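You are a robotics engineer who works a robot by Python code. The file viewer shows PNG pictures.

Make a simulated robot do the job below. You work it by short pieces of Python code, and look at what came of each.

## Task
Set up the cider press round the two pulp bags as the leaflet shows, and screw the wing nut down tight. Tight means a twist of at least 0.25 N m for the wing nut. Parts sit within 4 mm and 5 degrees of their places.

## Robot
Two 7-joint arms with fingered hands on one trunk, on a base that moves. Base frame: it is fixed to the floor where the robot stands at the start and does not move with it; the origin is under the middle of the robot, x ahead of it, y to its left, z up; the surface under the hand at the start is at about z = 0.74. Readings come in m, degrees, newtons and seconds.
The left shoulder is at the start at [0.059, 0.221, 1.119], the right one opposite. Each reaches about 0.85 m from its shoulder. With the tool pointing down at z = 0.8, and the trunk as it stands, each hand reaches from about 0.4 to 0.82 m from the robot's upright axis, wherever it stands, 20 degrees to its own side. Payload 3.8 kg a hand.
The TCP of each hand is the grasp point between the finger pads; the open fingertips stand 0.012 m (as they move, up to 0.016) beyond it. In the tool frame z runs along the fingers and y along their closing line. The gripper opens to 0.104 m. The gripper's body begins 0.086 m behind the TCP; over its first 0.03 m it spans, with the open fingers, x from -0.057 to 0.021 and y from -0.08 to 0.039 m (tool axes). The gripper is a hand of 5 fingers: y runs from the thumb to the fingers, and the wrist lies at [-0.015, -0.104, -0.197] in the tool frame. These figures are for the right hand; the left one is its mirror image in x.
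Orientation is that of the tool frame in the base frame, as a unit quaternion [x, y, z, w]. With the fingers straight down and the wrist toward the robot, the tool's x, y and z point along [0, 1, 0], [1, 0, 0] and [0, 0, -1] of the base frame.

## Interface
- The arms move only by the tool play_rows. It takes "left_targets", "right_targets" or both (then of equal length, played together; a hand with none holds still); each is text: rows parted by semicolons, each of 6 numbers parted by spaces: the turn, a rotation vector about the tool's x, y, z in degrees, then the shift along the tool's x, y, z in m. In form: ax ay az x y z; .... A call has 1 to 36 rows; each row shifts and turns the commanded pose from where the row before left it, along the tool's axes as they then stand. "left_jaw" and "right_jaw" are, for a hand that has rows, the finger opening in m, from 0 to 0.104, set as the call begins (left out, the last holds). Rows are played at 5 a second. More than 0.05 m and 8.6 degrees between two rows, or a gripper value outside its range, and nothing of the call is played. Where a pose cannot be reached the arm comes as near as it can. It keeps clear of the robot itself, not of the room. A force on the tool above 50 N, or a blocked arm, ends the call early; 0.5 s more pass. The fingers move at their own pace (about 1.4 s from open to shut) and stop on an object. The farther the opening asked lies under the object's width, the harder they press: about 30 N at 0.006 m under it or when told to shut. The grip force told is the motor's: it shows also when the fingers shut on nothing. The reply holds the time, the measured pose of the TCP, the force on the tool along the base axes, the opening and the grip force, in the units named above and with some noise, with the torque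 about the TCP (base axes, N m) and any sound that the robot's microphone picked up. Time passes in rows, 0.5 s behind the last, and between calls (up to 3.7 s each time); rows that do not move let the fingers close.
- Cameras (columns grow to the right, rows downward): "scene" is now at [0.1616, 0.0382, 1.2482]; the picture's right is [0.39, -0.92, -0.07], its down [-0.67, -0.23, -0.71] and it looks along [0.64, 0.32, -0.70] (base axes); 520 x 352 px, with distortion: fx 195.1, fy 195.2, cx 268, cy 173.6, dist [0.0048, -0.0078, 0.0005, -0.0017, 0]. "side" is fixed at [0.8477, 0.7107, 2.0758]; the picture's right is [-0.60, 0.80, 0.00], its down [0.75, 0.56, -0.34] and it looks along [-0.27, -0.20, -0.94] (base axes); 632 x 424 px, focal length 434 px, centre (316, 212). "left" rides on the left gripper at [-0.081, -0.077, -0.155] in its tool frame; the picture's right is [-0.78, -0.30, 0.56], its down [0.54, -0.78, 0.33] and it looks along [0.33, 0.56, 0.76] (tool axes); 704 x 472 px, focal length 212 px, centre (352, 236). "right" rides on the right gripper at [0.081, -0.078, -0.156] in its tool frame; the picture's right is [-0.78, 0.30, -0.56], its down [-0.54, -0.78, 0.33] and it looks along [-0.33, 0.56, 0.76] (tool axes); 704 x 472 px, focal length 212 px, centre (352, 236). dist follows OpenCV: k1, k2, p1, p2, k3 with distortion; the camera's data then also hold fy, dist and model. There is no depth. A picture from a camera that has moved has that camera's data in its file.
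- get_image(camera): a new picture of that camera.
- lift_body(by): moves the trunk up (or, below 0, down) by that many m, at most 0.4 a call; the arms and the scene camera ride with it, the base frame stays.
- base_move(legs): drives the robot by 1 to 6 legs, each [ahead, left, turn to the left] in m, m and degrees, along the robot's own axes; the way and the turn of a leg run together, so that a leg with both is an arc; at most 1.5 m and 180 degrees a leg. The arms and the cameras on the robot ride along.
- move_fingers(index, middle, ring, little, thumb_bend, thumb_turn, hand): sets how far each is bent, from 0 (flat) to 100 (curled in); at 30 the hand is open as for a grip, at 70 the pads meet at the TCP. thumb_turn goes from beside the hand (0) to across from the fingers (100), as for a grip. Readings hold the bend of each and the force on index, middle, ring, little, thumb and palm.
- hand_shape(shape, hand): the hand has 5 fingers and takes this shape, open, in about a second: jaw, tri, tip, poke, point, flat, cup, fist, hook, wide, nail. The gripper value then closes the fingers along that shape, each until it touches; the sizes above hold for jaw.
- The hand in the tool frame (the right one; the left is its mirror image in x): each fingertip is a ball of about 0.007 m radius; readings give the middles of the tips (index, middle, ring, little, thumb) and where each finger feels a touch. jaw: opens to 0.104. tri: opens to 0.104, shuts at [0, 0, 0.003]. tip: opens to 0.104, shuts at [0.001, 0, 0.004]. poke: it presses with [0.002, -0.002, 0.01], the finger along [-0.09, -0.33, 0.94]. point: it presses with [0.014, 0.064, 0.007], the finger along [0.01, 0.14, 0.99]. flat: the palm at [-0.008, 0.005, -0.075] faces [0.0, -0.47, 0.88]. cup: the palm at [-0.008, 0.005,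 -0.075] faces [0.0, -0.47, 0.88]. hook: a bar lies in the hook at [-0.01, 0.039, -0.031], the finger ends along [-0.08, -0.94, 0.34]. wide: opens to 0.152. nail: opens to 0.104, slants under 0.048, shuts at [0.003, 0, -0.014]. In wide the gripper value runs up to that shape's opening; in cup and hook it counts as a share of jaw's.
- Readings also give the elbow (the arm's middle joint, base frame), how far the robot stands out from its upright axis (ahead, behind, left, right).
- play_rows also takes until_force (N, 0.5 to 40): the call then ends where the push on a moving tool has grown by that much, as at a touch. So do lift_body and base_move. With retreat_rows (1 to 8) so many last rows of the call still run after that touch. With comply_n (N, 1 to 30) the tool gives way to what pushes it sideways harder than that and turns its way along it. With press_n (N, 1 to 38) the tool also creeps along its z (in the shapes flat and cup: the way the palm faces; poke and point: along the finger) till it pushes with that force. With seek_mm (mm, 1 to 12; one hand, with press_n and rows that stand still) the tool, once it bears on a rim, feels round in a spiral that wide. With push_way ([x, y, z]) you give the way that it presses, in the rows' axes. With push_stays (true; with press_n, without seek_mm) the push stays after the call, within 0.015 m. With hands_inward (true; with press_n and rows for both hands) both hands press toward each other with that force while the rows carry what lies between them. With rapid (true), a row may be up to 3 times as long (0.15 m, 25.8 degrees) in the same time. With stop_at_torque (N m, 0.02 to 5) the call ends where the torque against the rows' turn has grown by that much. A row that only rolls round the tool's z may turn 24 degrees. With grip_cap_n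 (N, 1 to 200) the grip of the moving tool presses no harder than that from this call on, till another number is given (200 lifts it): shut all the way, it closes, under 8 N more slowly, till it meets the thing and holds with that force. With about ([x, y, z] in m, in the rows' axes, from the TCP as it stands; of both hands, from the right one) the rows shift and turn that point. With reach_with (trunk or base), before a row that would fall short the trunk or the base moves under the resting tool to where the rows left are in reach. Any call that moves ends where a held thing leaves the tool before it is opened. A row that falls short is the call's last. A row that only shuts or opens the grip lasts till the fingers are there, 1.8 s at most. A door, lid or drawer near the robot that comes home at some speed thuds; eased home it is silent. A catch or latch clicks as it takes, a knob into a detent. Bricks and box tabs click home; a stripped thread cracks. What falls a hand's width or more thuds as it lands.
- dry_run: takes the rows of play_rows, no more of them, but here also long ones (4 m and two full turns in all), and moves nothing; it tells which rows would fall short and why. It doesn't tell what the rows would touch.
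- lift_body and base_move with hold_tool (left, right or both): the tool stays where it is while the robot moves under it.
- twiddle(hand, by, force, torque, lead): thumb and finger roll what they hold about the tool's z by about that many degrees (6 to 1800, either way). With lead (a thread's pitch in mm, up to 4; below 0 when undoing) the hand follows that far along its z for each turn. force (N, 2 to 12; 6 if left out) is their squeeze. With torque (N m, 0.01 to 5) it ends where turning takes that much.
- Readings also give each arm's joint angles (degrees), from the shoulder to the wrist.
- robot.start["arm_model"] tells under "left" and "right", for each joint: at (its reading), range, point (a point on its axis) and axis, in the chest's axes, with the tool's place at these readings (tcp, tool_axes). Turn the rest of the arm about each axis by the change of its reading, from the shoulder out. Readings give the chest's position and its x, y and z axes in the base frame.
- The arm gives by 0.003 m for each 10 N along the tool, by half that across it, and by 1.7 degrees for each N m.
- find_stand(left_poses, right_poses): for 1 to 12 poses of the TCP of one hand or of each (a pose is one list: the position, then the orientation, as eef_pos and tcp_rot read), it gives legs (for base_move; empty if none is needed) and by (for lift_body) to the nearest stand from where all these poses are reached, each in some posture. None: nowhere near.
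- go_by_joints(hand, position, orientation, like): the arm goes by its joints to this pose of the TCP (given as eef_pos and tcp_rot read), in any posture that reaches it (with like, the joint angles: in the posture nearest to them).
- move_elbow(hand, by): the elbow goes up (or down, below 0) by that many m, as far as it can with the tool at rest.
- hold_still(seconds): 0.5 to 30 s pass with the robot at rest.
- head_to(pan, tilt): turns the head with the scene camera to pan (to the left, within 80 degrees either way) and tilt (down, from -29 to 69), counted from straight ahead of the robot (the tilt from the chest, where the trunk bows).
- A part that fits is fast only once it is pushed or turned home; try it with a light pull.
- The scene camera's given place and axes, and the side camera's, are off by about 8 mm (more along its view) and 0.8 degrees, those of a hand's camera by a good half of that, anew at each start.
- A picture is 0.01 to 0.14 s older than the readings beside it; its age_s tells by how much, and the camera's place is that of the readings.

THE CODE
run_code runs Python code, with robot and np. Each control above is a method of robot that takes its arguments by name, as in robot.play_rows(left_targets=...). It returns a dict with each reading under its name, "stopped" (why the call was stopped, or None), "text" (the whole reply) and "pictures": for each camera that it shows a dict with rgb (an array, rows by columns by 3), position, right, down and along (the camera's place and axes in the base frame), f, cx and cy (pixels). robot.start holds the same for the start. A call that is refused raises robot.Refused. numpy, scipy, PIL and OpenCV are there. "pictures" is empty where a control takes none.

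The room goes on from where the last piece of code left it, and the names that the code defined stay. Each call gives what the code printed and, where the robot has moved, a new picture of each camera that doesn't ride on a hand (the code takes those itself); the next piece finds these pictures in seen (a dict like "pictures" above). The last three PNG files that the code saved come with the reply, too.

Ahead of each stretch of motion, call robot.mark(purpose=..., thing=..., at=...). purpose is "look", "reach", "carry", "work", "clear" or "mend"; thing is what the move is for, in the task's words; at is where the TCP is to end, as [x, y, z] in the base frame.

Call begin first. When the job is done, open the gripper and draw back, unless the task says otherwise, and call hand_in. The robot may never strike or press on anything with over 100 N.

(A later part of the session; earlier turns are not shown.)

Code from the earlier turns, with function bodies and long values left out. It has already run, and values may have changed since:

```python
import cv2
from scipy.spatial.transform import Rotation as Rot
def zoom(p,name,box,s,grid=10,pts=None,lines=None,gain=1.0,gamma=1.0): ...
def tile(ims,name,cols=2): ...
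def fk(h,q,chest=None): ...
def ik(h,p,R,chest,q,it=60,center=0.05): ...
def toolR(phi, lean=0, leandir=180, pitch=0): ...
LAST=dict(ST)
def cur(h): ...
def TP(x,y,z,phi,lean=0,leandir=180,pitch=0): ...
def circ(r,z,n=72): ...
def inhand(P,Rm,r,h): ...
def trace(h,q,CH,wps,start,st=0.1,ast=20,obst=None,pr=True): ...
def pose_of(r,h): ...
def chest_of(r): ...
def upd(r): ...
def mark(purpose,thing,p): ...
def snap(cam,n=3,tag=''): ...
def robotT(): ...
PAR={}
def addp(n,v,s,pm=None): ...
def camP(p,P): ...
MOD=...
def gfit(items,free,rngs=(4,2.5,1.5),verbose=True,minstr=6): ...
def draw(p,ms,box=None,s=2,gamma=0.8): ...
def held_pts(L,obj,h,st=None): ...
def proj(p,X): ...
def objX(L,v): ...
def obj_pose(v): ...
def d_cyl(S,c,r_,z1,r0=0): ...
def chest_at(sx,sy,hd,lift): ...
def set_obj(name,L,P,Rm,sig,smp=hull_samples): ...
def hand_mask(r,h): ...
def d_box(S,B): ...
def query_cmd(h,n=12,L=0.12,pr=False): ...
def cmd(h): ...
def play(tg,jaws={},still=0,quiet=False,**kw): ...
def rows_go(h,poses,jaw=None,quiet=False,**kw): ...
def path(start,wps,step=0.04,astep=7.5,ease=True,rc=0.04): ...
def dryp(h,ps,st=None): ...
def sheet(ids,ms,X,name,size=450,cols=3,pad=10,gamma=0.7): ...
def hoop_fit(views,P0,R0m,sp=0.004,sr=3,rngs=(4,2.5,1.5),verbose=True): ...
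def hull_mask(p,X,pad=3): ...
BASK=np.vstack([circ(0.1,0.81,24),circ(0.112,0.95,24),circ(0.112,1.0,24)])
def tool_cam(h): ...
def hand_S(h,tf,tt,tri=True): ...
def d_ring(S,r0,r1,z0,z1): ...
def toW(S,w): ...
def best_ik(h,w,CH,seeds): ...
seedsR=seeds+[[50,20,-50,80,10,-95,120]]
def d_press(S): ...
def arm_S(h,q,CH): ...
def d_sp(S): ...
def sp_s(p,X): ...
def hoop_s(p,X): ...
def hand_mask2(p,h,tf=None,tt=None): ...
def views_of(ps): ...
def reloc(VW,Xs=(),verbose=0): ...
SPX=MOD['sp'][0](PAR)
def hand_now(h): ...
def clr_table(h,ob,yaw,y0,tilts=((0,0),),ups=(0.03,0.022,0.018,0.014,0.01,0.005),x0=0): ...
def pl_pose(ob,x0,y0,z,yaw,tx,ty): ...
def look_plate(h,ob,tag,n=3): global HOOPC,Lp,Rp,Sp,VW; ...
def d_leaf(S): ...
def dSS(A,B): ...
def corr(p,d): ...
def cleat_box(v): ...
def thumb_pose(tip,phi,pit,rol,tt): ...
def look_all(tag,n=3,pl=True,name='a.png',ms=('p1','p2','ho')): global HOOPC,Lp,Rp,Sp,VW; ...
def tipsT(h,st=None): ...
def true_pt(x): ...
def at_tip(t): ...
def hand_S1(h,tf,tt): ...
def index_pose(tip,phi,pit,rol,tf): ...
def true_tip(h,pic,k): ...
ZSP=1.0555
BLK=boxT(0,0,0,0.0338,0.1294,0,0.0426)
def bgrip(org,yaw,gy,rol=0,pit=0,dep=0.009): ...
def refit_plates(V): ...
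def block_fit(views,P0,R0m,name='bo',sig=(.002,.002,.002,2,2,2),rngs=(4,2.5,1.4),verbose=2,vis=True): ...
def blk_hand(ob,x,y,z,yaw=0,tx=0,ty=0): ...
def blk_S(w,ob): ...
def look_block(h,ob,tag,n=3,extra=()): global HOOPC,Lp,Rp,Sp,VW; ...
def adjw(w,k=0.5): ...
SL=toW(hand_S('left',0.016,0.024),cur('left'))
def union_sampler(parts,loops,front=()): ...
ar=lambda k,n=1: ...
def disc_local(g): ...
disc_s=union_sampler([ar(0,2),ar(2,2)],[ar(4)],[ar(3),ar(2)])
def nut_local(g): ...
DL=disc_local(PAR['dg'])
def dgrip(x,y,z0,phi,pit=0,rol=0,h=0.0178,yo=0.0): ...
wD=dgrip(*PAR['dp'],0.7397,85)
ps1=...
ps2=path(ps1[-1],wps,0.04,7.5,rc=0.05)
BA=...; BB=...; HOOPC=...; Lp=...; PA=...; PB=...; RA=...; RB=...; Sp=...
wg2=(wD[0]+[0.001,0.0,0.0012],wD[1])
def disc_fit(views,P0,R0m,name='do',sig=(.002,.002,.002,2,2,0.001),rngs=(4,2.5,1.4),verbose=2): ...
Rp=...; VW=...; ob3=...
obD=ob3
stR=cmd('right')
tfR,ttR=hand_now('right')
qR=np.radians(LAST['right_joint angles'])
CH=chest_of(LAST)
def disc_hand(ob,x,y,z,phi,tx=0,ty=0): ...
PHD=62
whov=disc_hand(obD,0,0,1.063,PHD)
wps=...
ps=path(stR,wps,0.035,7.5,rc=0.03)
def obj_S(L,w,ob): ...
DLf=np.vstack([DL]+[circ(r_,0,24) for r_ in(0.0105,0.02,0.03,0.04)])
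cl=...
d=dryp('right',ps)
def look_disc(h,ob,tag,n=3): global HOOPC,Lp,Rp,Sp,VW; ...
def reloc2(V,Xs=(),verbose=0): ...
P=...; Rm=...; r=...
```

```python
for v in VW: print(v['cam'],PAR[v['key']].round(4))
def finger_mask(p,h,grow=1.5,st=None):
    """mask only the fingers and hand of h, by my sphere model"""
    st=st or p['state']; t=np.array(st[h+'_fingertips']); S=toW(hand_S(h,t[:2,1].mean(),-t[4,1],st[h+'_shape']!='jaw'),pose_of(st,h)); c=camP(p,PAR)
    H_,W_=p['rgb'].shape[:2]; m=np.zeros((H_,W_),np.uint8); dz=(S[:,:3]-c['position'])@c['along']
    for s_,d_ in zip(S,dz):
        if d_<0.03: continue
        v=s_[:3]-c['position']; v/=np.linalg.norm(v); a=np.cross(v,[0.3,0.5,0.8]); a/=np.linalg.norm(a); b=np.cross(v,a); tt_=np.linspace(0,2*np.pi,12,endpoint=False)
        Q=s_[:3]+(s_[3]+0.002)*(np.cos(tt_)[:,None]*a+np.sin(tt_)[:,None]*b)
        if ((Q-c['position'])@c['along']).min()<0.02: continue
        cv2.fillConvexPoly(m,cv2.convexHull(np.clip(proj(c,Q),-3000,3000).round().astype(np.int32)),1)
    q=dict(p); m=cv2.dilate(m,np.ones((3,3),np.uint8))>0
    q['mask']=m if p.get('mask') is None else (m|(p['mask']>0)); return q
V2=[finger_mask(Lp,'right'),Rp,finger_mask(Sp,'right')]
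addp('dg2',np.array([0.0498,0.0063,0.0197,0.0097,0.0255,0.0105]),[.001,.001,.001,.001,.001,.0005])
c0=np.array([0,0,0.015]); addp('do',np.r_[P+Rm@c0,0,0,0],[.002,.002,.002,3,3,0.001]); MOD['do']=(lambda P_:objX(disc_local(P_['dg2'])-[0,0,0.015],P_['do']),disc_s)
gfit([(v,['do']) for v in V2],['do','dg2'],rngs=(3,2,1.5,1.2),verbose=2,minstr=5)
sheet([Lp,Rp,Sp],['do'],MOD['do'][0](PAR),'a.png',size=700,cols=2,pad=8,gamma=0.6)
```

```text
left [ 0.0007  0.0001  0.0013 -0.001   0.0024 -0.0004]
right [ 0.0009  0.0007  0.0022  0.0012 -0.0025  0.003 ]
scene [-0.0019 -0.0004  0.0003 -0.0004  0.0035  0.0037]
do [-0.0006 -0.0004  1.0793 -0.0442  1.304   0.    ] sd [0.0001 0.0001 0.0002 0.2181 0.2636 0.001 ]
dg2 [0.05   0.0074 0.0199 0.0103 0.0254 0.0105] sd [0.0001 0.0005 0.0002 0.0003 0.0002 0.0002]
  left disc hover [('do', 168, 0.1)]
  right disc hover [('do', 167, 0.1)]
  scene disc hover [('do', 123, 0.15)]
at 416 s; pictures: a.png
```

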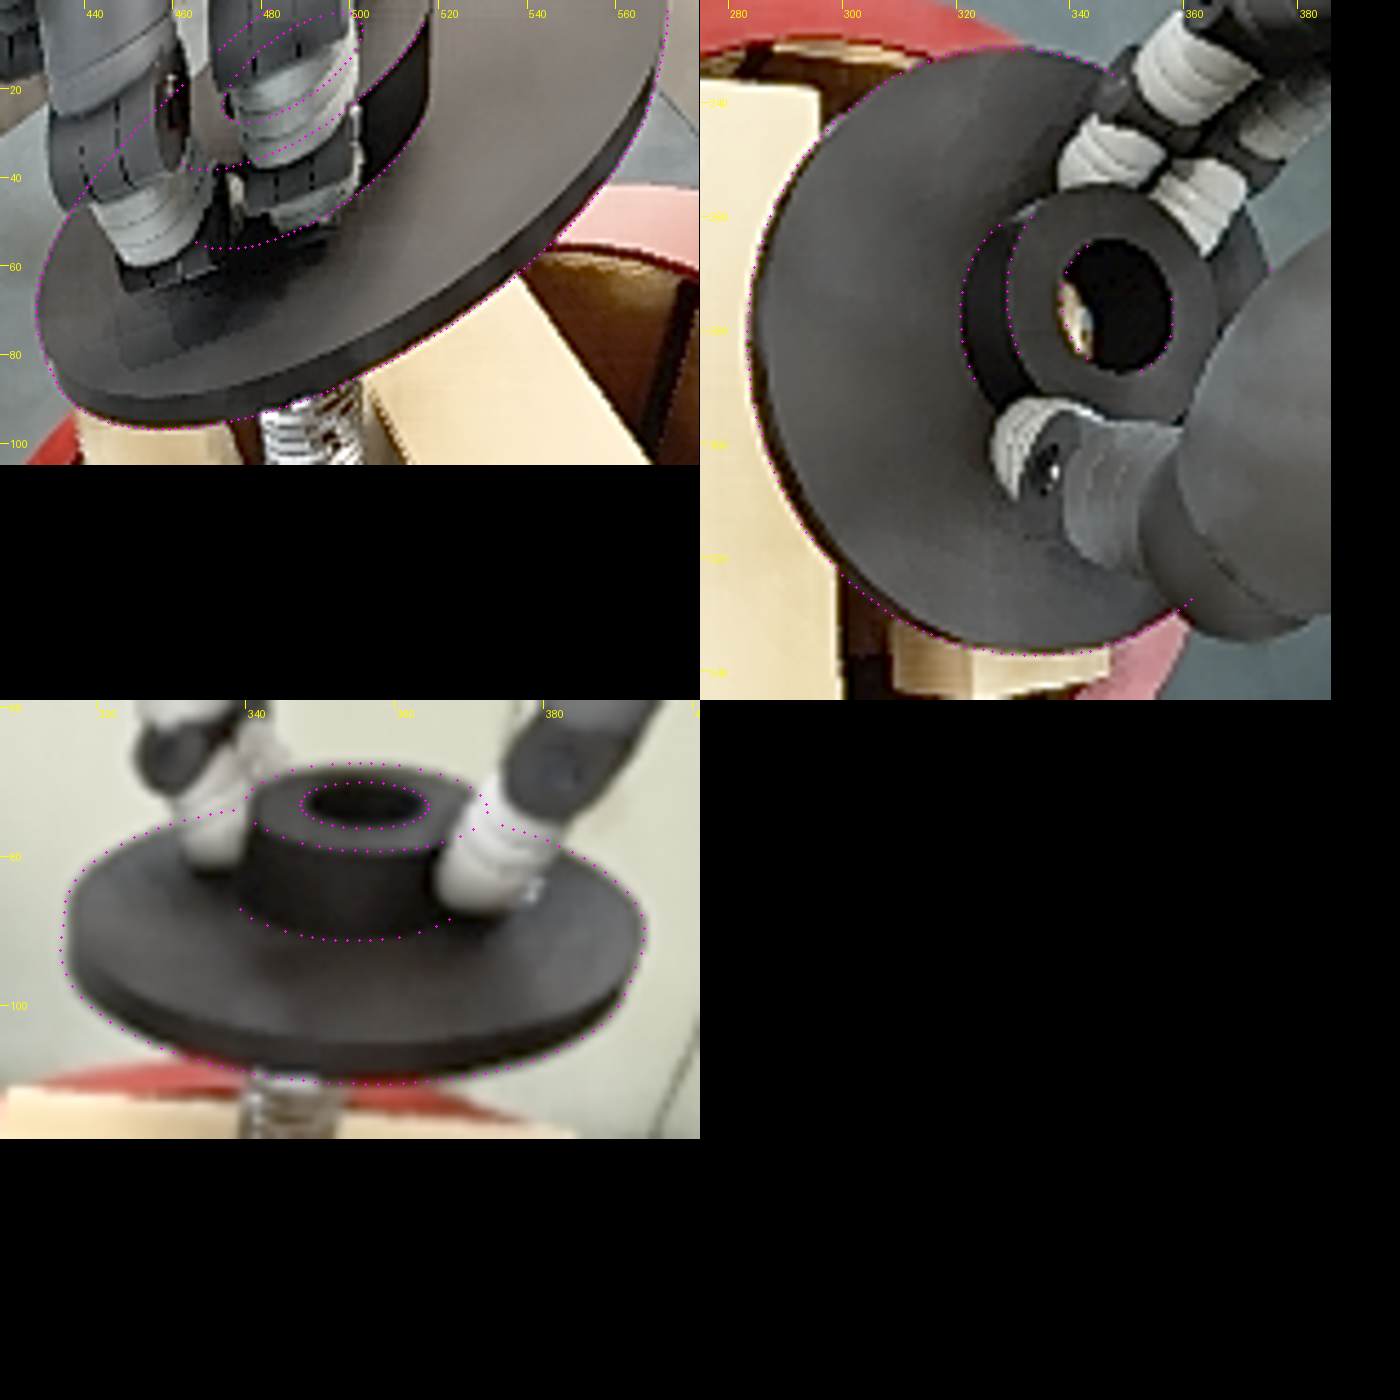

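```python
PAR['dg']=PAR['dg2'].copy(); DL=disc_local(PAR['dg'])
P_,R_=obj_pose(PAR['do']); P=P_-R_@c0; obD=inhand(P,R_,LAST,'right')
e_=cur('right')[0]-cmd('right')[0]; Re_=cur('right')[1]@cmd('right')[1].T; print(e_)
w1=adjw(disc_hand(obD,0,0,1.059,PHD)); w2=adjw(disc_hand(obD,0,0,1.047,PHD)); w3=adjw(disc_hand(obD,0,0,1.007,PHD)); w4=adjw(disc_hand(obD,0,0,0.9985,PHD))
for w in(w1,w4): S=toW(hand_S('right',tfR,ttR),w); print('sp %.1f'%(d_sp(S)*1e3))
ps=path(cmd('right'),[w1+(0.004,),w2+(0.003,),w3+(0.005,),w4+(0.003,)],0.005,2,rc=0.002,ease=False); print(len(ps))
r=rows_go('right',ps,until_force=5)
print(r.get('right_touch'))
def look_disc(h,ob,tag,n=3):
    global Lp,Rp,Sp,VW
    Lp=snap('left',n,tag); Rp=snap('right',n,tag); Sp=snap('scene',n,tag); p,R=cur(h)
    VW=views_of([Lp,Rp,Sp]); Xp=held_pts(DL,ob,h); reloc2(VW,[Xp])
    P,Rm=disc_fit([finger_mask(Lp,'right'),Rp,finger_mask(Sp,'right')],p+R@ob[0],R@ob[1],rngs=(4,3,2,1.4)); print('disc underside',P,'axis',Rm[:,2])
    sheet([Lp,Rp,Sp],['do'],np.vstack([circ(0.09,0.983),SPX,Xp]),'a.png',size=700,cols=2,pad=15,gamma=0.6)
    return P,Rm
P,Rm=look_disc('right',obD,'disc low')
```

```text
[-0.0004 -0.002  -0.0007]
sp 18.9
sp 4.6
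17
STOPPED: stopped in row 17 (right hand): the force on the tool changed by as much as was asked; the commanded pose now lies on the row's line, as far along as the tool got
right T [0.0017 0.0008 1.0258] phi 62.2 z [ 0.009  0.003 -1.   ] F [-1.2  0.1 -3.5] M [-0.04 -0.01  0.02] w 0.0269 g 24.9
   q [105.2, 29.7, -67.8, 103.6, 91.9, -75.1, 8.2] ff [13.3, 12.6, 0.0, 0.0, 23.2, 0.0] bend [59.0, 59.0, 100.0, 100.0, 56.0, 100.0] elbow [-0.161 -0.376  1.097]
t 419.7 | right joints allow a turn about the tool's z of: [180.0, -110.0] / stopped in row 17 (right hand): the force on the tool changed by as much as was asked; the commanded pose now lies on the row's line, as far along as the tool got
[[0.0054, 0.0177, 0.0042], [-0.0078, 0.0171, 0.0037], None, None, [0.0014, -0.0199, 0.0024]]
do [ 0.0009  0.0003  1.0173 -0.0965  0.3176  0.0003] sd [0.0001 0.0001 0.0002 0.2295 0.2652 0.001 ]
  left disc low [('do', 159, 0.13)]
  right disc low [('do', 177, 0.12)]
  scene disc low [('do', 97, 0.11)]
disc underside [0.0008 0.0003 1.0023] axis [0.0055 0.0017 1.    ]
at 420 s; pictures: scene, side, a.png
```

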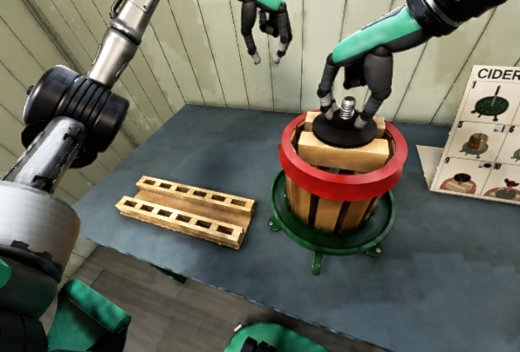

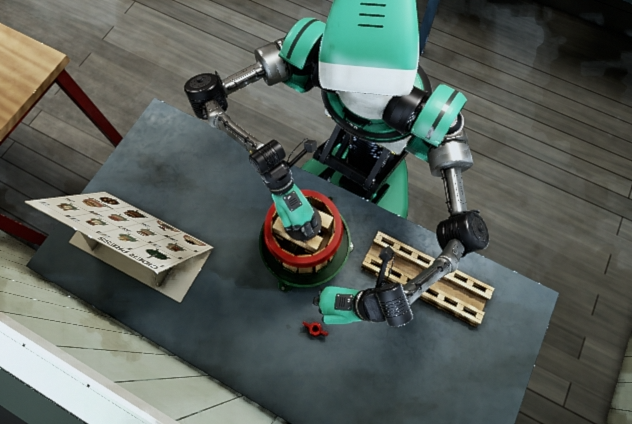

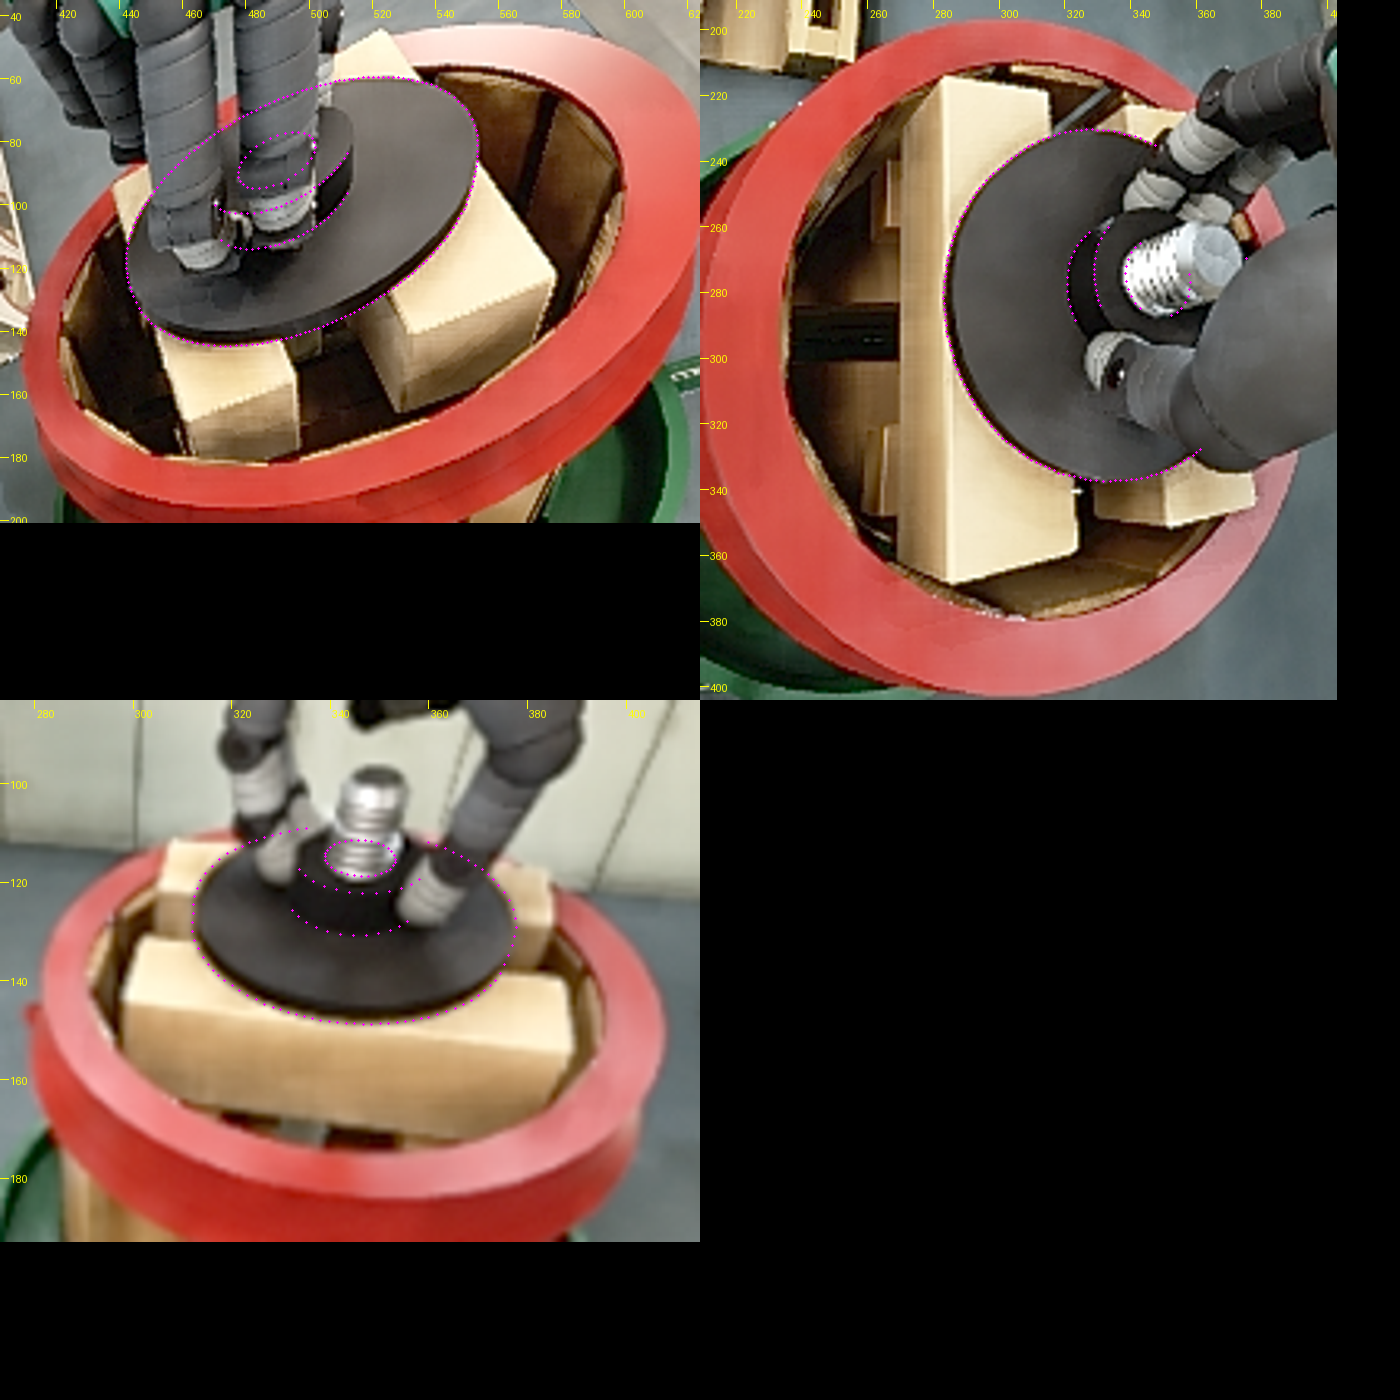

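```python
CH=chest_of(LAST); qL=np.radians(LAST['left_joint angles']); qR=np.radians(LAST['right_joint angles'])
def ngrip(x,y,z0,phi,h=0.0135): return dgrip(x,y,z0,phi,h=h)
wN=ngrip(PAR['np'][0],PAR['np'][1],0.7397,17); wNpre=(wN[0]+[0.004,0.002,0.06],wN[1])
stL=query_cmd('left',pr=True)
q=qL
psL=path(stL,[TP(0.2,0.16,0.97,-5),wNpre],0.04,7.5,rc=0.04)
for w in psL+[wN]:
    S=toW(hand_S('left',0.036,0.037),w); q,e,m_=ik('left',*w,CH,q,it=25); A_=arm_S('left',q,CH)
    print(w[0].round(3),'press %.0f | arm press %.0f'%(d_press(S).min()*1e3,d_press(A_).min()*1e3),round(m_),np.degrees(q).round(),round(e,4))
qN=q.copy()
for ph0 in(110,):
    q,e,m_,_=trace('left',qN,CH,[wNpre,ngrip(0.16,0.11,1.05,50),ngrip(0,0,1.07,ph0)],wN,pr=False); print('carry',ph0,np.degrees(q).round(),e,m_)
    for ph in range(ph0,-181,-20):
        q,e,m_=ik('left',*ngrip(0,0,1.051,ph),CH,q,it=30); pts=fk('left',q,CH)[2]; print(ph,np.degrees(q).round(),round(e,4),round(m_),'elbow',pts[3].round(2),'arm-press %.3f'%d_press(arm_S('left',q,CH)).min())
print(robot.start['arm_model']['left'].keys() if isinstance(robot.start['arm_model']['left'],dict) else '')
print(str(robot.start['arm_model']['left'])[:1200])
```

```text
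cmd left 12 [0.1509 0.1704 1.0589] meas-cmd mm [ 0.6  0.9 -0.4] deg [-0.04  0.12 -0.04] res 0.16
[0.154 0.17  1.053] press 115 | arm press 239 24 [102.  45. -56.  71.  99. -91. -32.] 0.0
[0.16  0.169 1.043] press 116 | arm press 239 30 [103.  47. -60.  75.  98. -85. -25.] 0.0
[0.165 0.167 1.033] press 120 | arm press 234 34 [103.  49. -63.  78.  95. -81. -17.] 0.0
[0.171 0.166 1.023] press 125 | arm press 227 37 [103.  50. -65.  81.  91. -78.  -9.] 0.0
[0.176 0.165 1.013] press 126 | arm press 218 39 [103.  51. -67.  84.  87. -76.   0.] 0.0
[0.181 0.164 1.004] press 123 | arm press 206 40 [103.  51. -68.  86.  82. -75.   9.] 0.0
[0.187 0.163 0.994] press 120 | arm press 194 41 [103.  51. -70.  87.  77. -74.  18.] 0.0
[0.192 0.162 0.984] press 118 | arm press 181 40 [103.  50. -72.  88.  72. -75.  27.] 0.0
[0.197 0.16  0.97 ] press 115 | arm press 164 40 [102.  49. -74.  89.  68. -75.  36.] 0.0
[0.201 0.158 0.945] press 108 | arm press 139 40 [101.  48. -76.  89.  63. -75.  45.] 0.0
[0.203 0.154 0.909] press 75 | arm press 103 40 [ 98.  47. -78.  90.  57. -75.  53.] 0.0
[0.205 0.15  0.87 ] press 44 | arm press 65 40 [ 94.  45. -79.  89.  52. -75.  61.] 0.0
[0.207 0.147 0.832] press 27 | arm press 32 40 [ 91.  42. -80.  87.  47. -75.  68.] 0.0
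[0.208 0.145 0.817] press 16 | arm press 21 39 [ 89.  41. -80.  86.  45. -76.  70.] 0.0
[0.204 0.143 0.757] press 5 | arm press 9 44 [ 82.  40. -80.  84.  39. -71.  73.] 0.0
carry 110 [ 156.   -5. -132.   67.  143. -115.  158.] 0.0207 0
110 [ 153.   -3. -129.   70.  141. -115.  162.] 0.0126 0 elbow [-0.19  0.15  1.29] arm-press 0.174
90 [ 152.    3. -119.   79.  126. -115.  151.] 0.0011 0 elbow [-0.18  0.18  1.29] arm-press 0.176
70 [ 151.    9. -112.   88.  114. -112.  138.] 0.0 3 elbow [-0.17  0.21  1.28] arm-press 0.180
50 [ 149.   17. -106.   98.  103. -107.  125.] 0.0 8 elbow [-0.17  0.25  1.27] arm-press 0.182
30 [ 144.   24.  -99.  106.   94. -102.  109.] 0.0 13 elbow [-0.16  0.28  1.25] arm-press 0.184
10 [138.  32. -92. 112.  87. -97.  92.] 0.0 18 elbow [-0.15  0.32  1.23] arm-press 0.185
-10 [131.  39. -85. 116.  84. -90.  72.] 0.0 25 elbow [-0.15  0.35  1.19] arm-press 0.185
-30 [124.  44. -78. 116.  87. -82.  50.] 0.0 28 elbow [-0.15  0.37  1.16] arm-press 0.185
-50 [117.  46. -72. 113.  94. -78.  26.] 0.0 31 elbow [-0.15  0.38  1.14] arm-press 0.185
-70 [111.  44. -67. 106. 104. -79.   2.] 0.0 36 elbow [-0.14  0.37  1.12] arm-press 0.185
-90 [107.  40. -63.  98. 112. -84. -21.] 0.0 31 elbow [-0.13  0.35  1.11] arm-press 0.182
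-110 [107.  34. -63.  89. 120. -92. -41.] 0.0 23 elbow [-0.11  0.33  1.1 ] arm-press 0.176
-130 [ 110.   28.  -67.   79.  127. -102.  -61.] 0.0 13 elbow [-0.11  0.3   1.12] arm-press 0.166
-150 [ 114.   22.  -74.   70.  133. -111.  -80.] 0.0 4 elbow [-0.1   0.27  1.14] arm-press 0.155
-170 [ 124.   16.  -90.   63.  142. -115. -103.] 0.0149 0 elbow [-0.11  0.24  1.18] arm-press 0.152
dict_keys(['at', 'range', 'point', 'axis', 'slides', 'tcp', 'tool_axes'])
{'at': [-21.73, 78.18, 75.0, 123.49, 89.7, -97.33, 22.19], 'range': [[-66.0, 170.0], [-23.0, 147.0], [-147.0, 147.0], [2.0, 144.0], [-164.0, 164.0], [-115.0, 115.0], [-172.0, 172.0]], 'point': [[0.0397, 0.1519, 0.0002], [0.0397, 0.2209, 0.0003], [0.0331, 0.3067, -0.0164], [0.035, 0.5126, -0.0321], [0.0989, 0.5006, 0.0555], [0.218, 0.4169, 0.2244], [0.2581, 0.4169, 0.1869]], 'axis': [[0.0, -1.0, -0.0001], [0.929, 0.0001, -0.37], [0.0758, -0.9788, 0.1902], [0.8036, -0.0529, -0.5928], [-0.5341, 0.3752, -0.7576], [-0.2583, -0.9257, -0.2764], [-0.7302, -0.0002, 0.6832]], 'slides': [False, False, False, False, False, False, False], 'tcp': [0.3548, 0.402, 0.0481], 'tool_axes': [[0.0003, 1.0, 0.0007], [0.9851, -0.0005, 0.172], [0.172, 0.0006, -0.9851]]}
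at 420 s; pictures: scene, side
```

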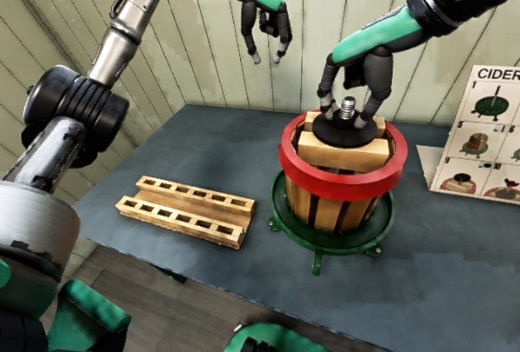

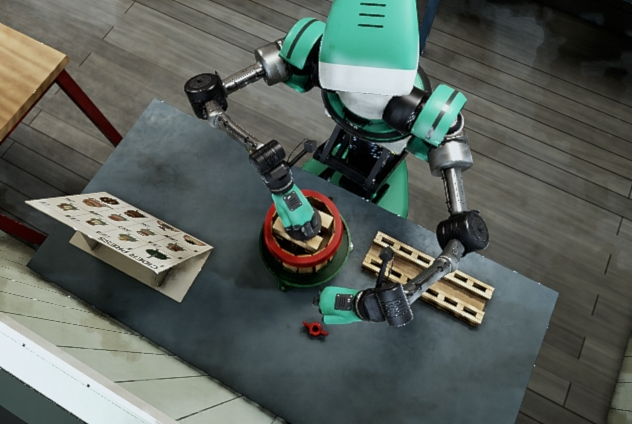

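```python
def d_press2(S):
    return np.minimum.reduce([d_ring(S,0.0,0.1065,0.949,0.9835),d_cyl(S,(0,0),0.097,0.98),d_cyl(S,(0,0),0.14,0.83),d_cyl(S,(0,0),0.082,1.002),d_cyl(S,(0,0),0.0105,ZSP)])
for phi in(-30,-20,0,4,8,12):
    out=[]
    for up in(0,0.015,0.03,0.045,0.06):
        w=ngrip(PAR['np'][0]+up*0.1,PAR['np'][1]+up*0.05,0.7397+up,phi); q,e,m_=ik('left',*w,CH,qN,it=30); S=toW(hand_S('left',0.036,0.037),w)
        out.append('cam %.0f wrist %.0f arm %.0f'%(d_press2(S[-3:-1]).min()*1e3,d_press2(S[-1:]).min()*1e3,d_press2(arm_S('left',q,CH)).min()*1e3))
    print(phi,out)
rb=robotT()
for lift in(-0.035,0.03,0.08):
    CHl=chest_at(*rb,lift); out=[]
    q0=np.radians([131,39,-85,116,84,-90,72])
    for rng_ in(range(0,131,15),range(0,-196,-15)):
        q=q0
        for ph in rng_:
            for _ in range(3): q,e,m_=ik('left',*ngrip(0,0,1.051,ph),CHl,q,it=30)
            out.append((ph,round(m_) if e<0.002 else -1))
    print(lift,sorted(set(out)))
```

```text
-30 ['cam 25 wrist 84 arm 89', 'cam 19 wrist 86 arm 91', 'cam 19 wrist 87 arm 92', 'cam 21 wrist 89 arm 94', 'cam 22 wrist 93 arm 98']
-20 ['cam 16 wrist 66 arm 71', 'cam 10 wrist 67 arm 72', 'cam 10 wrist 69 arm 74', 'cam 11 wrist 71 arm 76', 'cam 13 wrist 75 arm 80']
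0 ['cam 16 wrist 30 arm 35', 'cam 10 wrist 32 arm 37', 'cam 10 wrist 33 arm 38', 'cam 11 wrist 36 arm 41', 'cam 13 wrist 41 arm 46']
4 ['cam 19 wrist 24 arm 29', 'cam 13 wrist 25 arm 30', 'cam 13 wrist 27 arm 31', 'cam 14 wrist 30 arm 34', 'cam 16 wrist 35 arm 40']
8 ['cam 23 wrist 18 arm 22', 'cam 17 wrist 19 arm 24', 'cam 17 wrist 21 arm 25', 'cam 18 wrist 24 arm 28', 'cam 20 wrist 29 arm 34']
12 ['cam 27 wrist 12 arm 16', 'cam 22 wrist 13 arm 18', 'cam 22 wrist 15 arm 19', 'cam 23 wrist 18 arm 23', 'cam 25 wrist 24 arm 29']
-0.035 [(-195, -1), (-180, -1), (-165, -1), (-150, 5), (-135, 12), (-120, 19), (-105, 25), (-90, 31), (-75, 35), (-60, 34), (-45, 30), (-30, 28), (-15, 27), (0, 22), (15, 17), (30, 13), (45, 9), (60, 6), (75, 3), (90, 0), (105, -1), (120, -1)]
0.03 [(-195, -1), (-180, -1), (-165, 2), (-150, 9), (-135, 16), (-120, 23), (-105, 30), (-90, 36), (-75, 38), (-60, 33), (-45, 29), (-30, 26), (-15, 26), (0, 27), (15, 22), (30, 18), (45, 15), (60, 12), (75, 9), (90, 6), (105, 2), (120, -1)]
0.08 [(-195, -1), (-180, -1), (-165, 5), (-150, 11), (-135, 18), (-120, 26), (-105, 33), (-90, 39), (-75, 39), (-60, 34), (-45, 29), (-30, 27), (-15, 26), (0, 28), (15, 25), (30, 21), (45, 18), (60, 15), (75, 12), (90, 9), (105, 5), (120, -1)]
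at 420 s; pictures: none, as the robot has not moved
```

```python
stR=query_cmd('right',pr=True); stL=cmd('left')
ps1=[stR,stR,(stR[0]+[0,0,0.01],stR[1]),(stR[0]+[0,0,0.032],stR[1]),(stR[0]+[0,-0.002,0.056],stR[1])]
parkR=TP(0.03,-0.2,0.99,62)
wN=ngrip(PAR['np'][0],PAR['np'][1],0.7397,7); wNpre=(wN[0]+[0.008,0.004,0.06],wN[1])
psL=path(stL,[TP(0.205,0.16,0.97,-12),wNpre],0.04,7.8,rc=0.04)
psR=path(ps1[-1],[(np.array([0.008,-0.06,1.088]),stR[1]),(np.array([0.022,-0.15,1.06]),stR[1]),parkR],0.03,7.5,rc=0.04)
print(len(psL),len(psR))
psR=psR+[psR[-1]]*(len(psL)-len(psR))
print([(round(d_sp(toW(hand_S('right',0.037,0.038),w))*1e3),round(d_press2(toW(hand_S('right',0.037,0.038),w)).min()*1e3)) for w in ps1+psR])
print([round(d_press2(toW(hand_S('left',0.037,0.038),w)).min()*1e3) for w in psL+[wN]])
print(dryp('right',ps1+psR)); print(dryp('left',psL+[wN]))
c=tool_cam('right'); pt=(np.array([[0,0,1.04],[0,0,1.08]])-parkR[0])@parkR[1]; print(proj(c,pt), hand_mask(LAST,'right')[tuple(proj(c,pt).astype(int).T[::-1])])
SRp=toW(hand_S('right',0.037,0.038),parkR); print([round(dSS(toW(hand_S('left',0.025,0.025),ngrip(0,0,1.051,ph)),SRp)*1e3) for ph in(60,30,0,-60,-120)], d_leaf(SRp))
```

```text
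cmd right 12 [ 0.001  -0.0003  1.0249] meas-cmd mm [0.7 1.2 0.9] deg [0.12 0.09 0.05] res 0.11
13 10
[(11, 11), (11, 11), (16, 16), (20, 20), (27, 27), (20, 20), (19, 19), (30, 29), (49, 49), (71, 56), (89, 51), (108, 51), (123, 45), (139, 50), (145, 53), (145, 53), (145, 53), (145, 53)]
[115, 117, 122, 128, 129, 126, 124, 122, 100, 70, 41, 21, 21, 19]
every row is in reach
every row is in reach
[[330.3163  57.2749]
 [353.969    9.5956]] [0 0]
[116, 109, 126, 121, 125] 0.1964619109271299
at 420 s; pictures: scene, side
```

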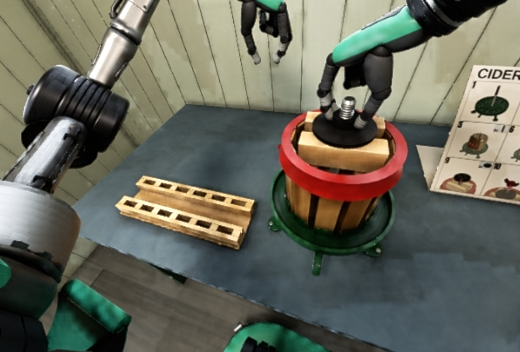

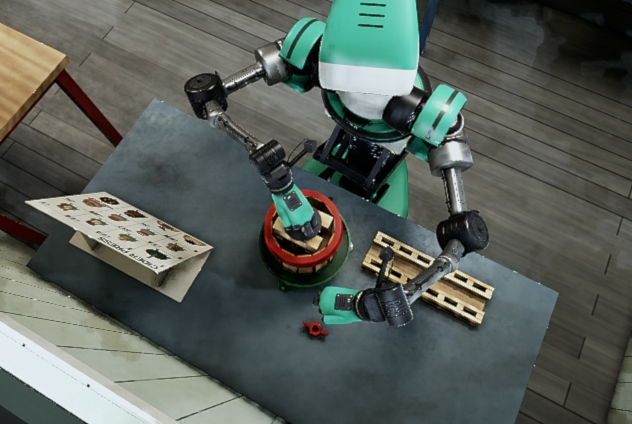

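```python
SLs=np.vstack([toW(hand_S('left',0.025,0.025),ngrip(0,0,1.051,ph)) for ph in(60,40,20,0,-30,-60,-120)])
for phi in(62,75):
  for pit in(15,25):
    for pos in((0.02,-0.18,1.0),(0.04,-0.17,1.02),(0.0,-0.19,0.98)):
        w=TP(*pos,phi,pitch=pit); pt=(np.array([[0,0,0.98],[0,0,1.04],[0,0,1.09]])-w[0])@w[1]; uv=proj(c,pt); S=toW(hand_S('right',0.037,0.038),w)
        print(phi,pit,pos,uv.round().tolist(),hand_mask(LAST,'right')[tuple(np.clip(uv,0,[703,471]).astype(int).T[::-1])],'cam',(w[0]+w[1]@c['position']).round(2),'press %.0f left %.0f'%(d_press2(S).min()*1e3,dSS(S,SLs)*1e3),best_ik('right',w,CH,seedsR)[0].round())
```

```text
62 15 (0.02, -0.18, 1.0) [[296.0, 154.0], [320.0, 115.0], [346.0, 72.0]] [0 0 0] cam [-0.11 -0.24  1.13] press 39 left 105 33.0
62 15 (0.04, -0.17, 1.02) [[275.0, 164.0], [297.0, 126.0], [320.0, 83.0]] [0 0 0] cam [-0.09 -0.23  1.15] press 49 left 96 38.0
62 15 (0.0, -0.19, 0.98) [[315.0, 144.0], [342.0, 104.0], [370.0, 62.0]] [0 0 0] cam [-0.13 -0.25  1.11] press 41 left 120 28.0
62 25 (0.02, -0.18, 1.0) [[285.0, 170.0], [309.0, 132.0], [333.0, 95.0]] [0 0 0] cam [-0.12 -0.26  1.11] press 44 left 110 30.0
62 25 (0.04, -0.17, 1.02) [[265.0, 179.0], [288.0, 141.0], [311.0, 103.0]] [0 0 0] cam [-0.1  -0.25  1.13] press 54 left 100 35.0
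62 25 (0.0, -0.19, 0.98) [[304.0, 161.0], [329.0, 124.0], [354.0, 87.0]] [0 0 0] cam [-0.14 -0.27  1.09] press 43 left 125 26.0
75 15 (0.02, -0.18, 1.0) [[322.0, 166.0], [347.0, 132.0], [374.0, 96.0]] [0 0 0] cam [-0.09 -0.27  1.13] press 37 left 103 39.0
75 15 (0.04, -0.17, 1.02) [[302.0, 173.0], [325.0, 139.0], [349.0, 104.0]] [0 0 0] cam [-0.07 -0.26  1.15] press 46 left 93 36.0
75 15 (0.0, -0.19, 0.98) [[341.0, 159.0], [368.0, 125.0], [397.0, 89.0]] [0 0 0] cam [-0.11 -0.28  1.11] press 39 left 119 36.0
75 25 (0.02, -0.18, 1.0) [[311.0, 181.0], [334.0, 149.0], [358.0, 116.0]] [0 0 0] cam [-0.09 -0.29  1.11] press 42 left 109 40.0
75 25 (0.04, -0.17, 1.02) [[291.0, 188.0], [314.0, 155.0], [337.0, 122.0]] [0 0 0] cam [-0.07 -0.28  1.13] press 52 left 97 43.0
75 25 (0.0, -0.19, 0.98) [[329.0, 175.0], [353.0, 143.0], [378.0, 111.0]] [0 0 0] cam [-0.11 -0.3   1.09] press 41 left 124 35.0
at 420 s; pictures: none, as the robot has not moved
```

```python
parkR=TP(0.035,-0.175,1.015,66,pitch=18)
psR=path(ps1[-1],[(np.array([0.008,-0.06,1.09]),stR[1]),(np.array([0.025,-0.14,1.065]),TP(0,0,0,65,pitch=12)[1]),parkR],0.022,7.5,rc=0.03)
print(len(psR)); psR=psR+[psR[-1]]*(len(psL)-len(psR))
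cl=[round(d_press2(toW(hand_S('right',0.037,0.038),w)).min()*1e3) for w in psR]; print(cl)
d=dryp('right',ps1+psR); print(d)
if 'every row' in d and min(cl)>10 and len(psR)==len(psL):
    mark('clear','disc',ps1[-1][0])
    r=rows_go('right',ps1,jaw=0.06)
    if not r['stopped']:
        mark('reach','wing nut',wN[0])
        r=play({'left':psL,'right':psR},{'left':0.058})
        print(r['left_shape'],r['left_fingertips'])
        Lp=snap('left',3,'nut pre'); Rp=snap('right',3,'nut pre'); Sp=snap('scene',3,'nut pre')
        VW=views_of([Lp,Rp,Sp]); XD=DL+[0,0,1.0015]; reloc2(VW[1:],[XD])
        PD,RD=disc_fit([hull_mask(v,np.vstack([circ(0.011,1.027),circ(0.011,ZSP)]),1) for v in VW[1:]],np.array([0,0,1.0015]),np.eye(3),name='d1',rngs=(3,2,1.4)); print('disc',PD,RD[:,2])
        sheet([Rp,Sp],['d1','b1','b2','ho'],np.vstack([circ(0.09,0.983),SPX]),'a.png',size=700,cols=2,pad=15)
        gfit([(hull_mask(VW[0],BASK),['tab','rim','nt'])],[VW[0]['key']],rngs=(4,3,2,1.5),verbose=2)
        print(true_tip('left',Lp,cur('left')[0]))
        draw(Lp,['nt','rim','tab'],None,1.6).save('b.png')
```

```text
11
[21, 20, 25, 35, 49, 66, 61, 58, 55, 50, 48, 48, 48]
every row is in reach
right T [ 0.0009 -0.0022  1.0811] phi 62.2 z [ 0.01   0.005 -1.   ] F [0.2 0.5 0.2] M [-0.03 -0.02  0.02] w 0.0611 g 0.2
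   q [110.0, 26.9, -64.0, 98.2, 95.9, -80.6, 7.4] ff [0.0, 0.0, 0.0, 0.1, 0.0, 0.1] bend [47.0, 47.0, 95.0, 96.0, 47.0, 100.0] elbow [-0.159 -0.364  1.118]
t 422.2 | right joints allow a turn about the tool's z of: [150.0, -90.0]
   err mm [-0.1  0.2  0.2] deg [0.23 0.05 0.05]
left T [0.211  0.147  0.8166] phi 7.1 z [-0.001 -0.004 -1.   ] F [-0.5 -0.2 -0.4] M [-0.01 -0.01 -0.02] w 0.0567 g 0.0
   q [78.5, 41.3, -65.3, 86.0, 41.9, -73.4, 54.5] ff [0.0, 0.1, 0.0, 0.1, 0.0, 0.0] bend [48.0, 48.0, 95.0, 96.0, 49.0, 100.0] elbow [-0.146  0.36   0.989]
right T [ 0.0346 -0.1748  1.016 ] phi 66.0 z [ 0.125  0.282 -0.951] F [ 0.3  0.9 -0.6] M [-0.01 -0.02  0.  ] w 0.0611 g 0.1
   q [84.1, 59.3, -51.1, 105.5, 112.1, -65.1, -28.9] ff [0.0, 0.0, 0.0, 0.1, 0.1, 0.1] bend [47.0, 47.0, 95.0, 96.0, 47.0, 100.0] elbow [-0.276 -0.485  1.039]
t 425.3 | left joints allow a turn about the tool's z of: [100.0, -90.0] / right joints allow a turn about the tool's z of: [220.0, -140.0]
   err mm [-0.8 -0.1 -0.1] deg [-0.24  0.09  0.1 ]
   err mm [-0.4  0.2  1. ] deg [ 0.01  0.05 -0.  ]
tri [[-0.0094, 0.0359, 0.0041], [0.009, 0.0354, 0.0042], [0.0253, -0.0066, -0.0552], [0.0359, -0.0076, -0.0619], [0.0001, -0.0372, 0.003]]
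d1 [ 0.0009  0.0003  1.0173  0.0863  0.2847 -0.    ] sd [0.0002 0.0002 0.0002 0.263  0.3312 0.001 ]
  right nut pre [('d1', 130, 0.13)]
  scene nut pre [('d1', 103, 0.12)]
disc [0.0009 0.0003 1.0023] [ 0.005  -0.0015  1.    ]
Traceback (most recent call last):
  File "code231", line 17, in <module>
    gfit([(hull_mask(VW[0],BASK),['tab','rim','nt'])],[VW[0]['key']],rngs=(4,3,2,1.5),verbose=2)
    ~~~~^^^^^^^^^^^^^^^^^^^^^^^^^^^^^^^^^^^^^^^^^^^^^^^^^^^^^^^^^^^^^^^^^^^^^^^^^^^^^^^^^^^^^^^^
  File "code40", line 91, in gfit
    s=least_squares(f,z,max_nfev=12); z=s.x
  File "code40", line 89, in f
    e=np.concatenate([a for o in rs(unpack(z)) for a in o])/0.35; c=max(1.0,rng/2)
      ~~~~~~~~~~~~~~^^^^^^^^^^^^^^^^^^^^^^^^^^^^^^^^^^^^^^^
ValueError: need at least one array to concatenate
at 425 s; pictures: scene, side, a.png
```

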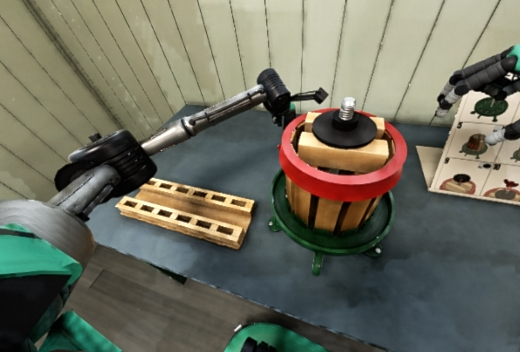

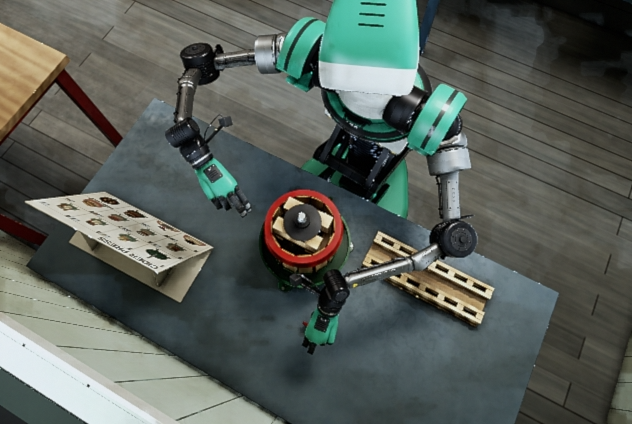

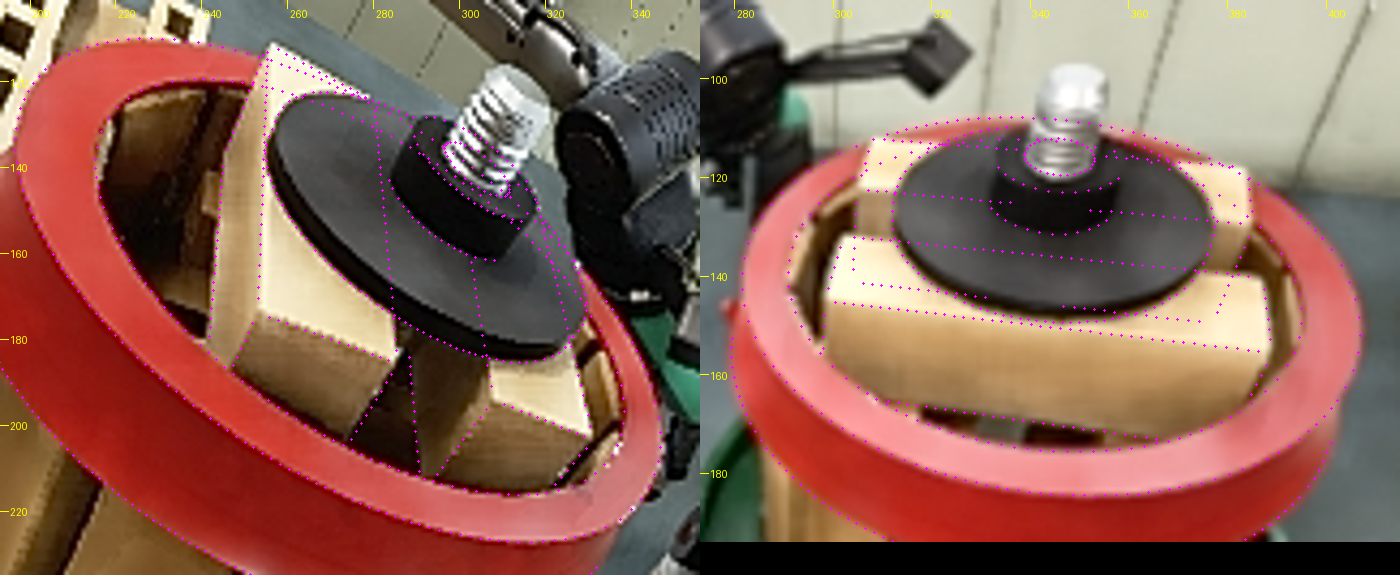

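```python
gfit([(Lp,['nt'])],[Lp['key']],rngs=(4,3,2,1.5),verbose=2)
print(true_tip('left',Lp,cur('left')[0]))
draw(Lp,['nt'],None,1.6).save('b.png')
CH=chest_of(LAST); q=np.radians(LAST['left_joint angles'])
print('now',d_press2(arm_S('left',q,CH)).min(),d_press2(toW(hand_S('left',0.036,0.037),cur('left'))).min())
for up in(0.04,0.02,0):
    w=(wN[0]+[up*0.13,up*0.07,up],wN[1]); q,e,m_=ik('left',*w,CH,q,it=5); print(up,np.degrees(q).round(),d_press2(arm_S('left',q,CH)).min().round(3),d_press2(toW(hand_S('left',0.036,0.037),w)).min().round(3))
Sd=snap('side',3,'nut pre'); zoom(Sd,'a.png',(250,210,480,370),5,0)
```

```text
pic140612099228544 [ 0.0008  0.0003 -0.0001 -0.0099  0.0619  0.0168] sd [0.0006 0.0006 0.0008 0.1255 0.1267 0.14  ]
  left nut pre [('nt', 104, 0.1)]
(array([0.211 , 0.147 , 0.8166]), array([0.2104, 0.1463, 0.816 ]))
now 0.03914004648645865 0.021162614207479814
0.04 [ 77.  41. -66.  86.  40. -72.  56.] 0.03 0.018
0.02 [ 75.  41. -67.  85.  39. -70.  57.] 0.026 0.016
0 [ 73.  40. -68.  85.  37. -68.  58.] 0.024 0.019
at 425 s; pictures: b.png, a.png
```

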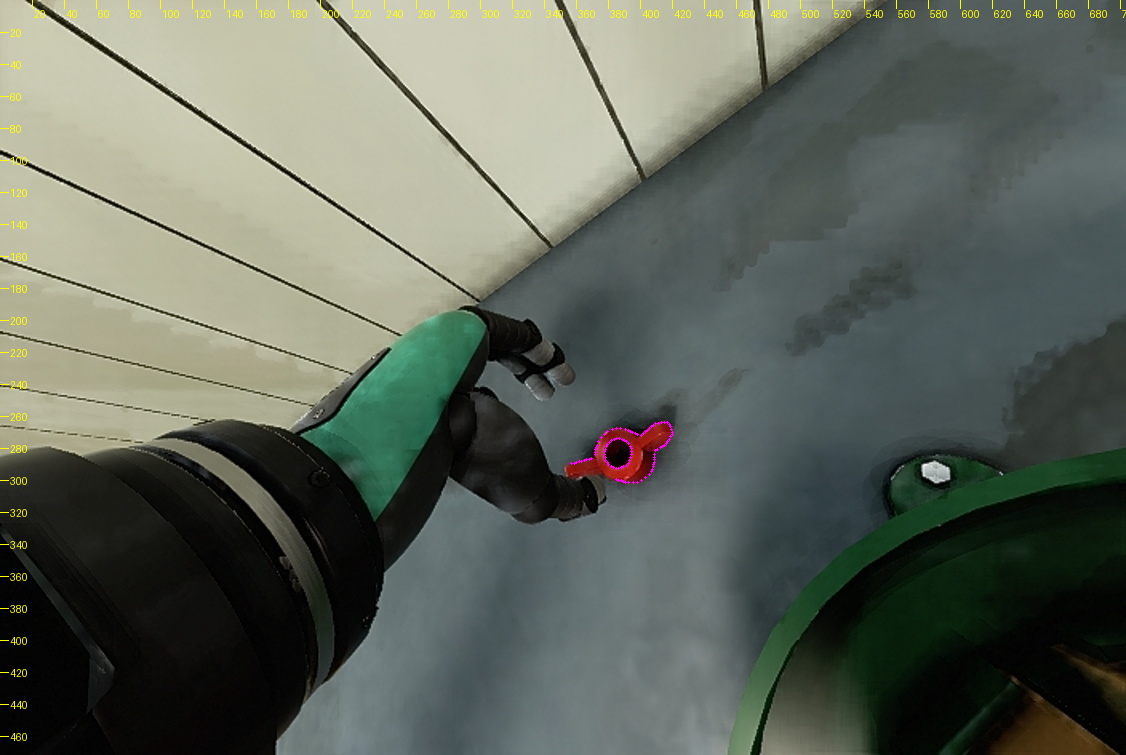

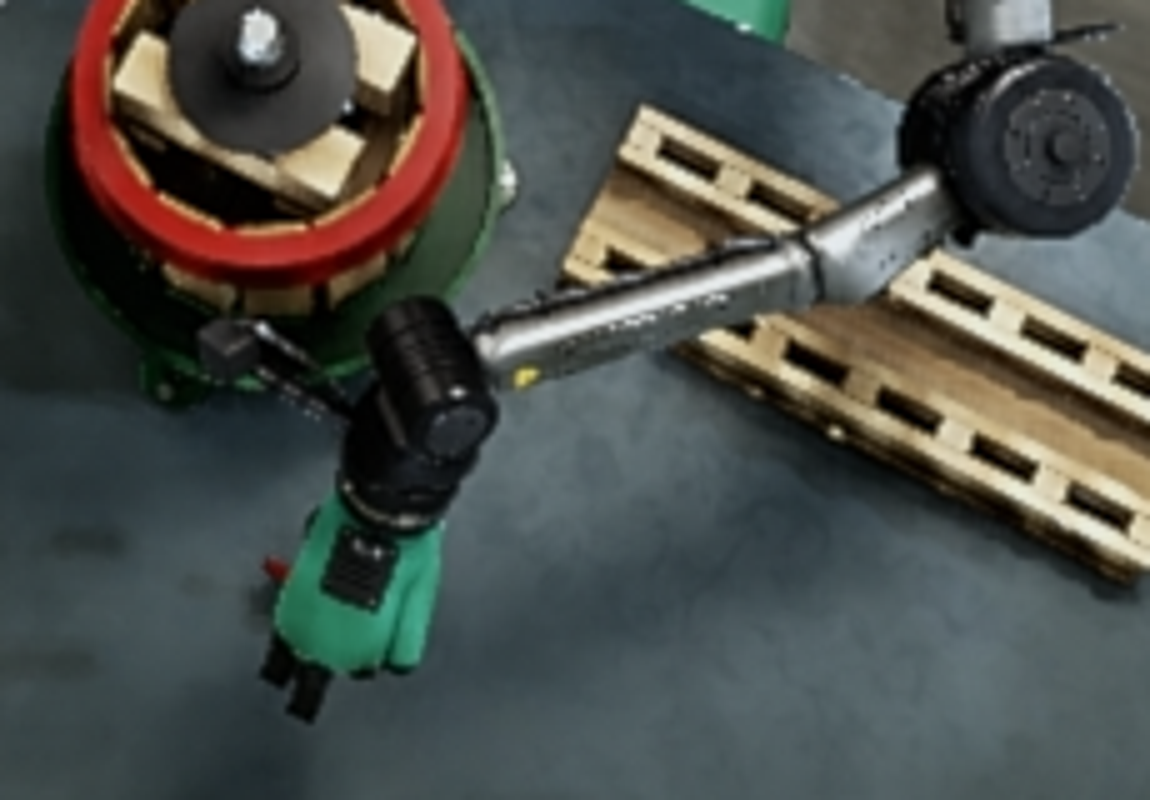

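```python
q=np.radians(LAST['left_joint angles']); o=fk('left',q,CH); print([type(x) for x in o], len(o))
```

```text
[<class 'numpy.ndarray'>, <class 'numpy.ndarray'>, <class 'numpy.ndarray'>, <class 'numpy.ndarray'>] 4
at 425 s; pictures: none, as the robot has not moved
```

```python
_,_,pts,axs=fk('left',q,CH); print(pts[4:].round(3),axs[4:].round(2))
wc=cur('left')[0]+cur('left')[1]@[0.015,-0.104,-0.197]; print(wc)
def cyl_pts(c_,a,r_,l0,l1,n=16):
    u=np.cross(a,[0.3,0.2,0.9]); u/=np.linalg.norm(u); v=np.cross(a,u); t=np.linspace(0,2*np.pi,n,endpoint=False); ring=r_*(np.cos(t)[:,None]*u+np.sin(t)[:,None]*v)
    return np.vstack([c_+a*l0+ring,c_+a*l1+ring])
X=cyl_pts(wc,axs[5],0.03,-0.045,0.045)
tile([zoom(camP(Sd,PAR),None,(290,250,370,330),8,0,pts=X),zoom(camP(Sp,PAR),None,(240,55,330,135),8,0,pts=X),zoom(camP(Rp,PAR),None,(290,90,390,190),6.4,0,pts=X)],'a.png',2)
q2=q
for up in(0.06,0.04,0.02,0):
    w=(wN[0]+[up*0.13,up*0.07,up],wN[1]); q2,e,m_=ik('left',*w,CH,q2,it=5); a_=fk('left',q2,CH)[3][5]; X=cyl_pts(w[0]+w[1]@[0.015,-0.104,-0.197],a_,0.03,-0.045,0.045,32); print(up,d_press2(np.c_[X,np.zeros(len(X))]).min().round(3))
```

```text
[[-0.052  0.307  0.991]
 [ 0.106  0.151  1.015]
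 [ 0.139  0.155  0.971]] [[-0.71  0.7  -0.11]
 [-0.57 -0.66 -0.49]
 [-0.6  -0.07  0.8 ]]
[0.1063 0.1499 1.0137]
0.06 0.036
0.04 0.024
0.02 0.018
0 0.015
at 425 s; pictures: a.png
```

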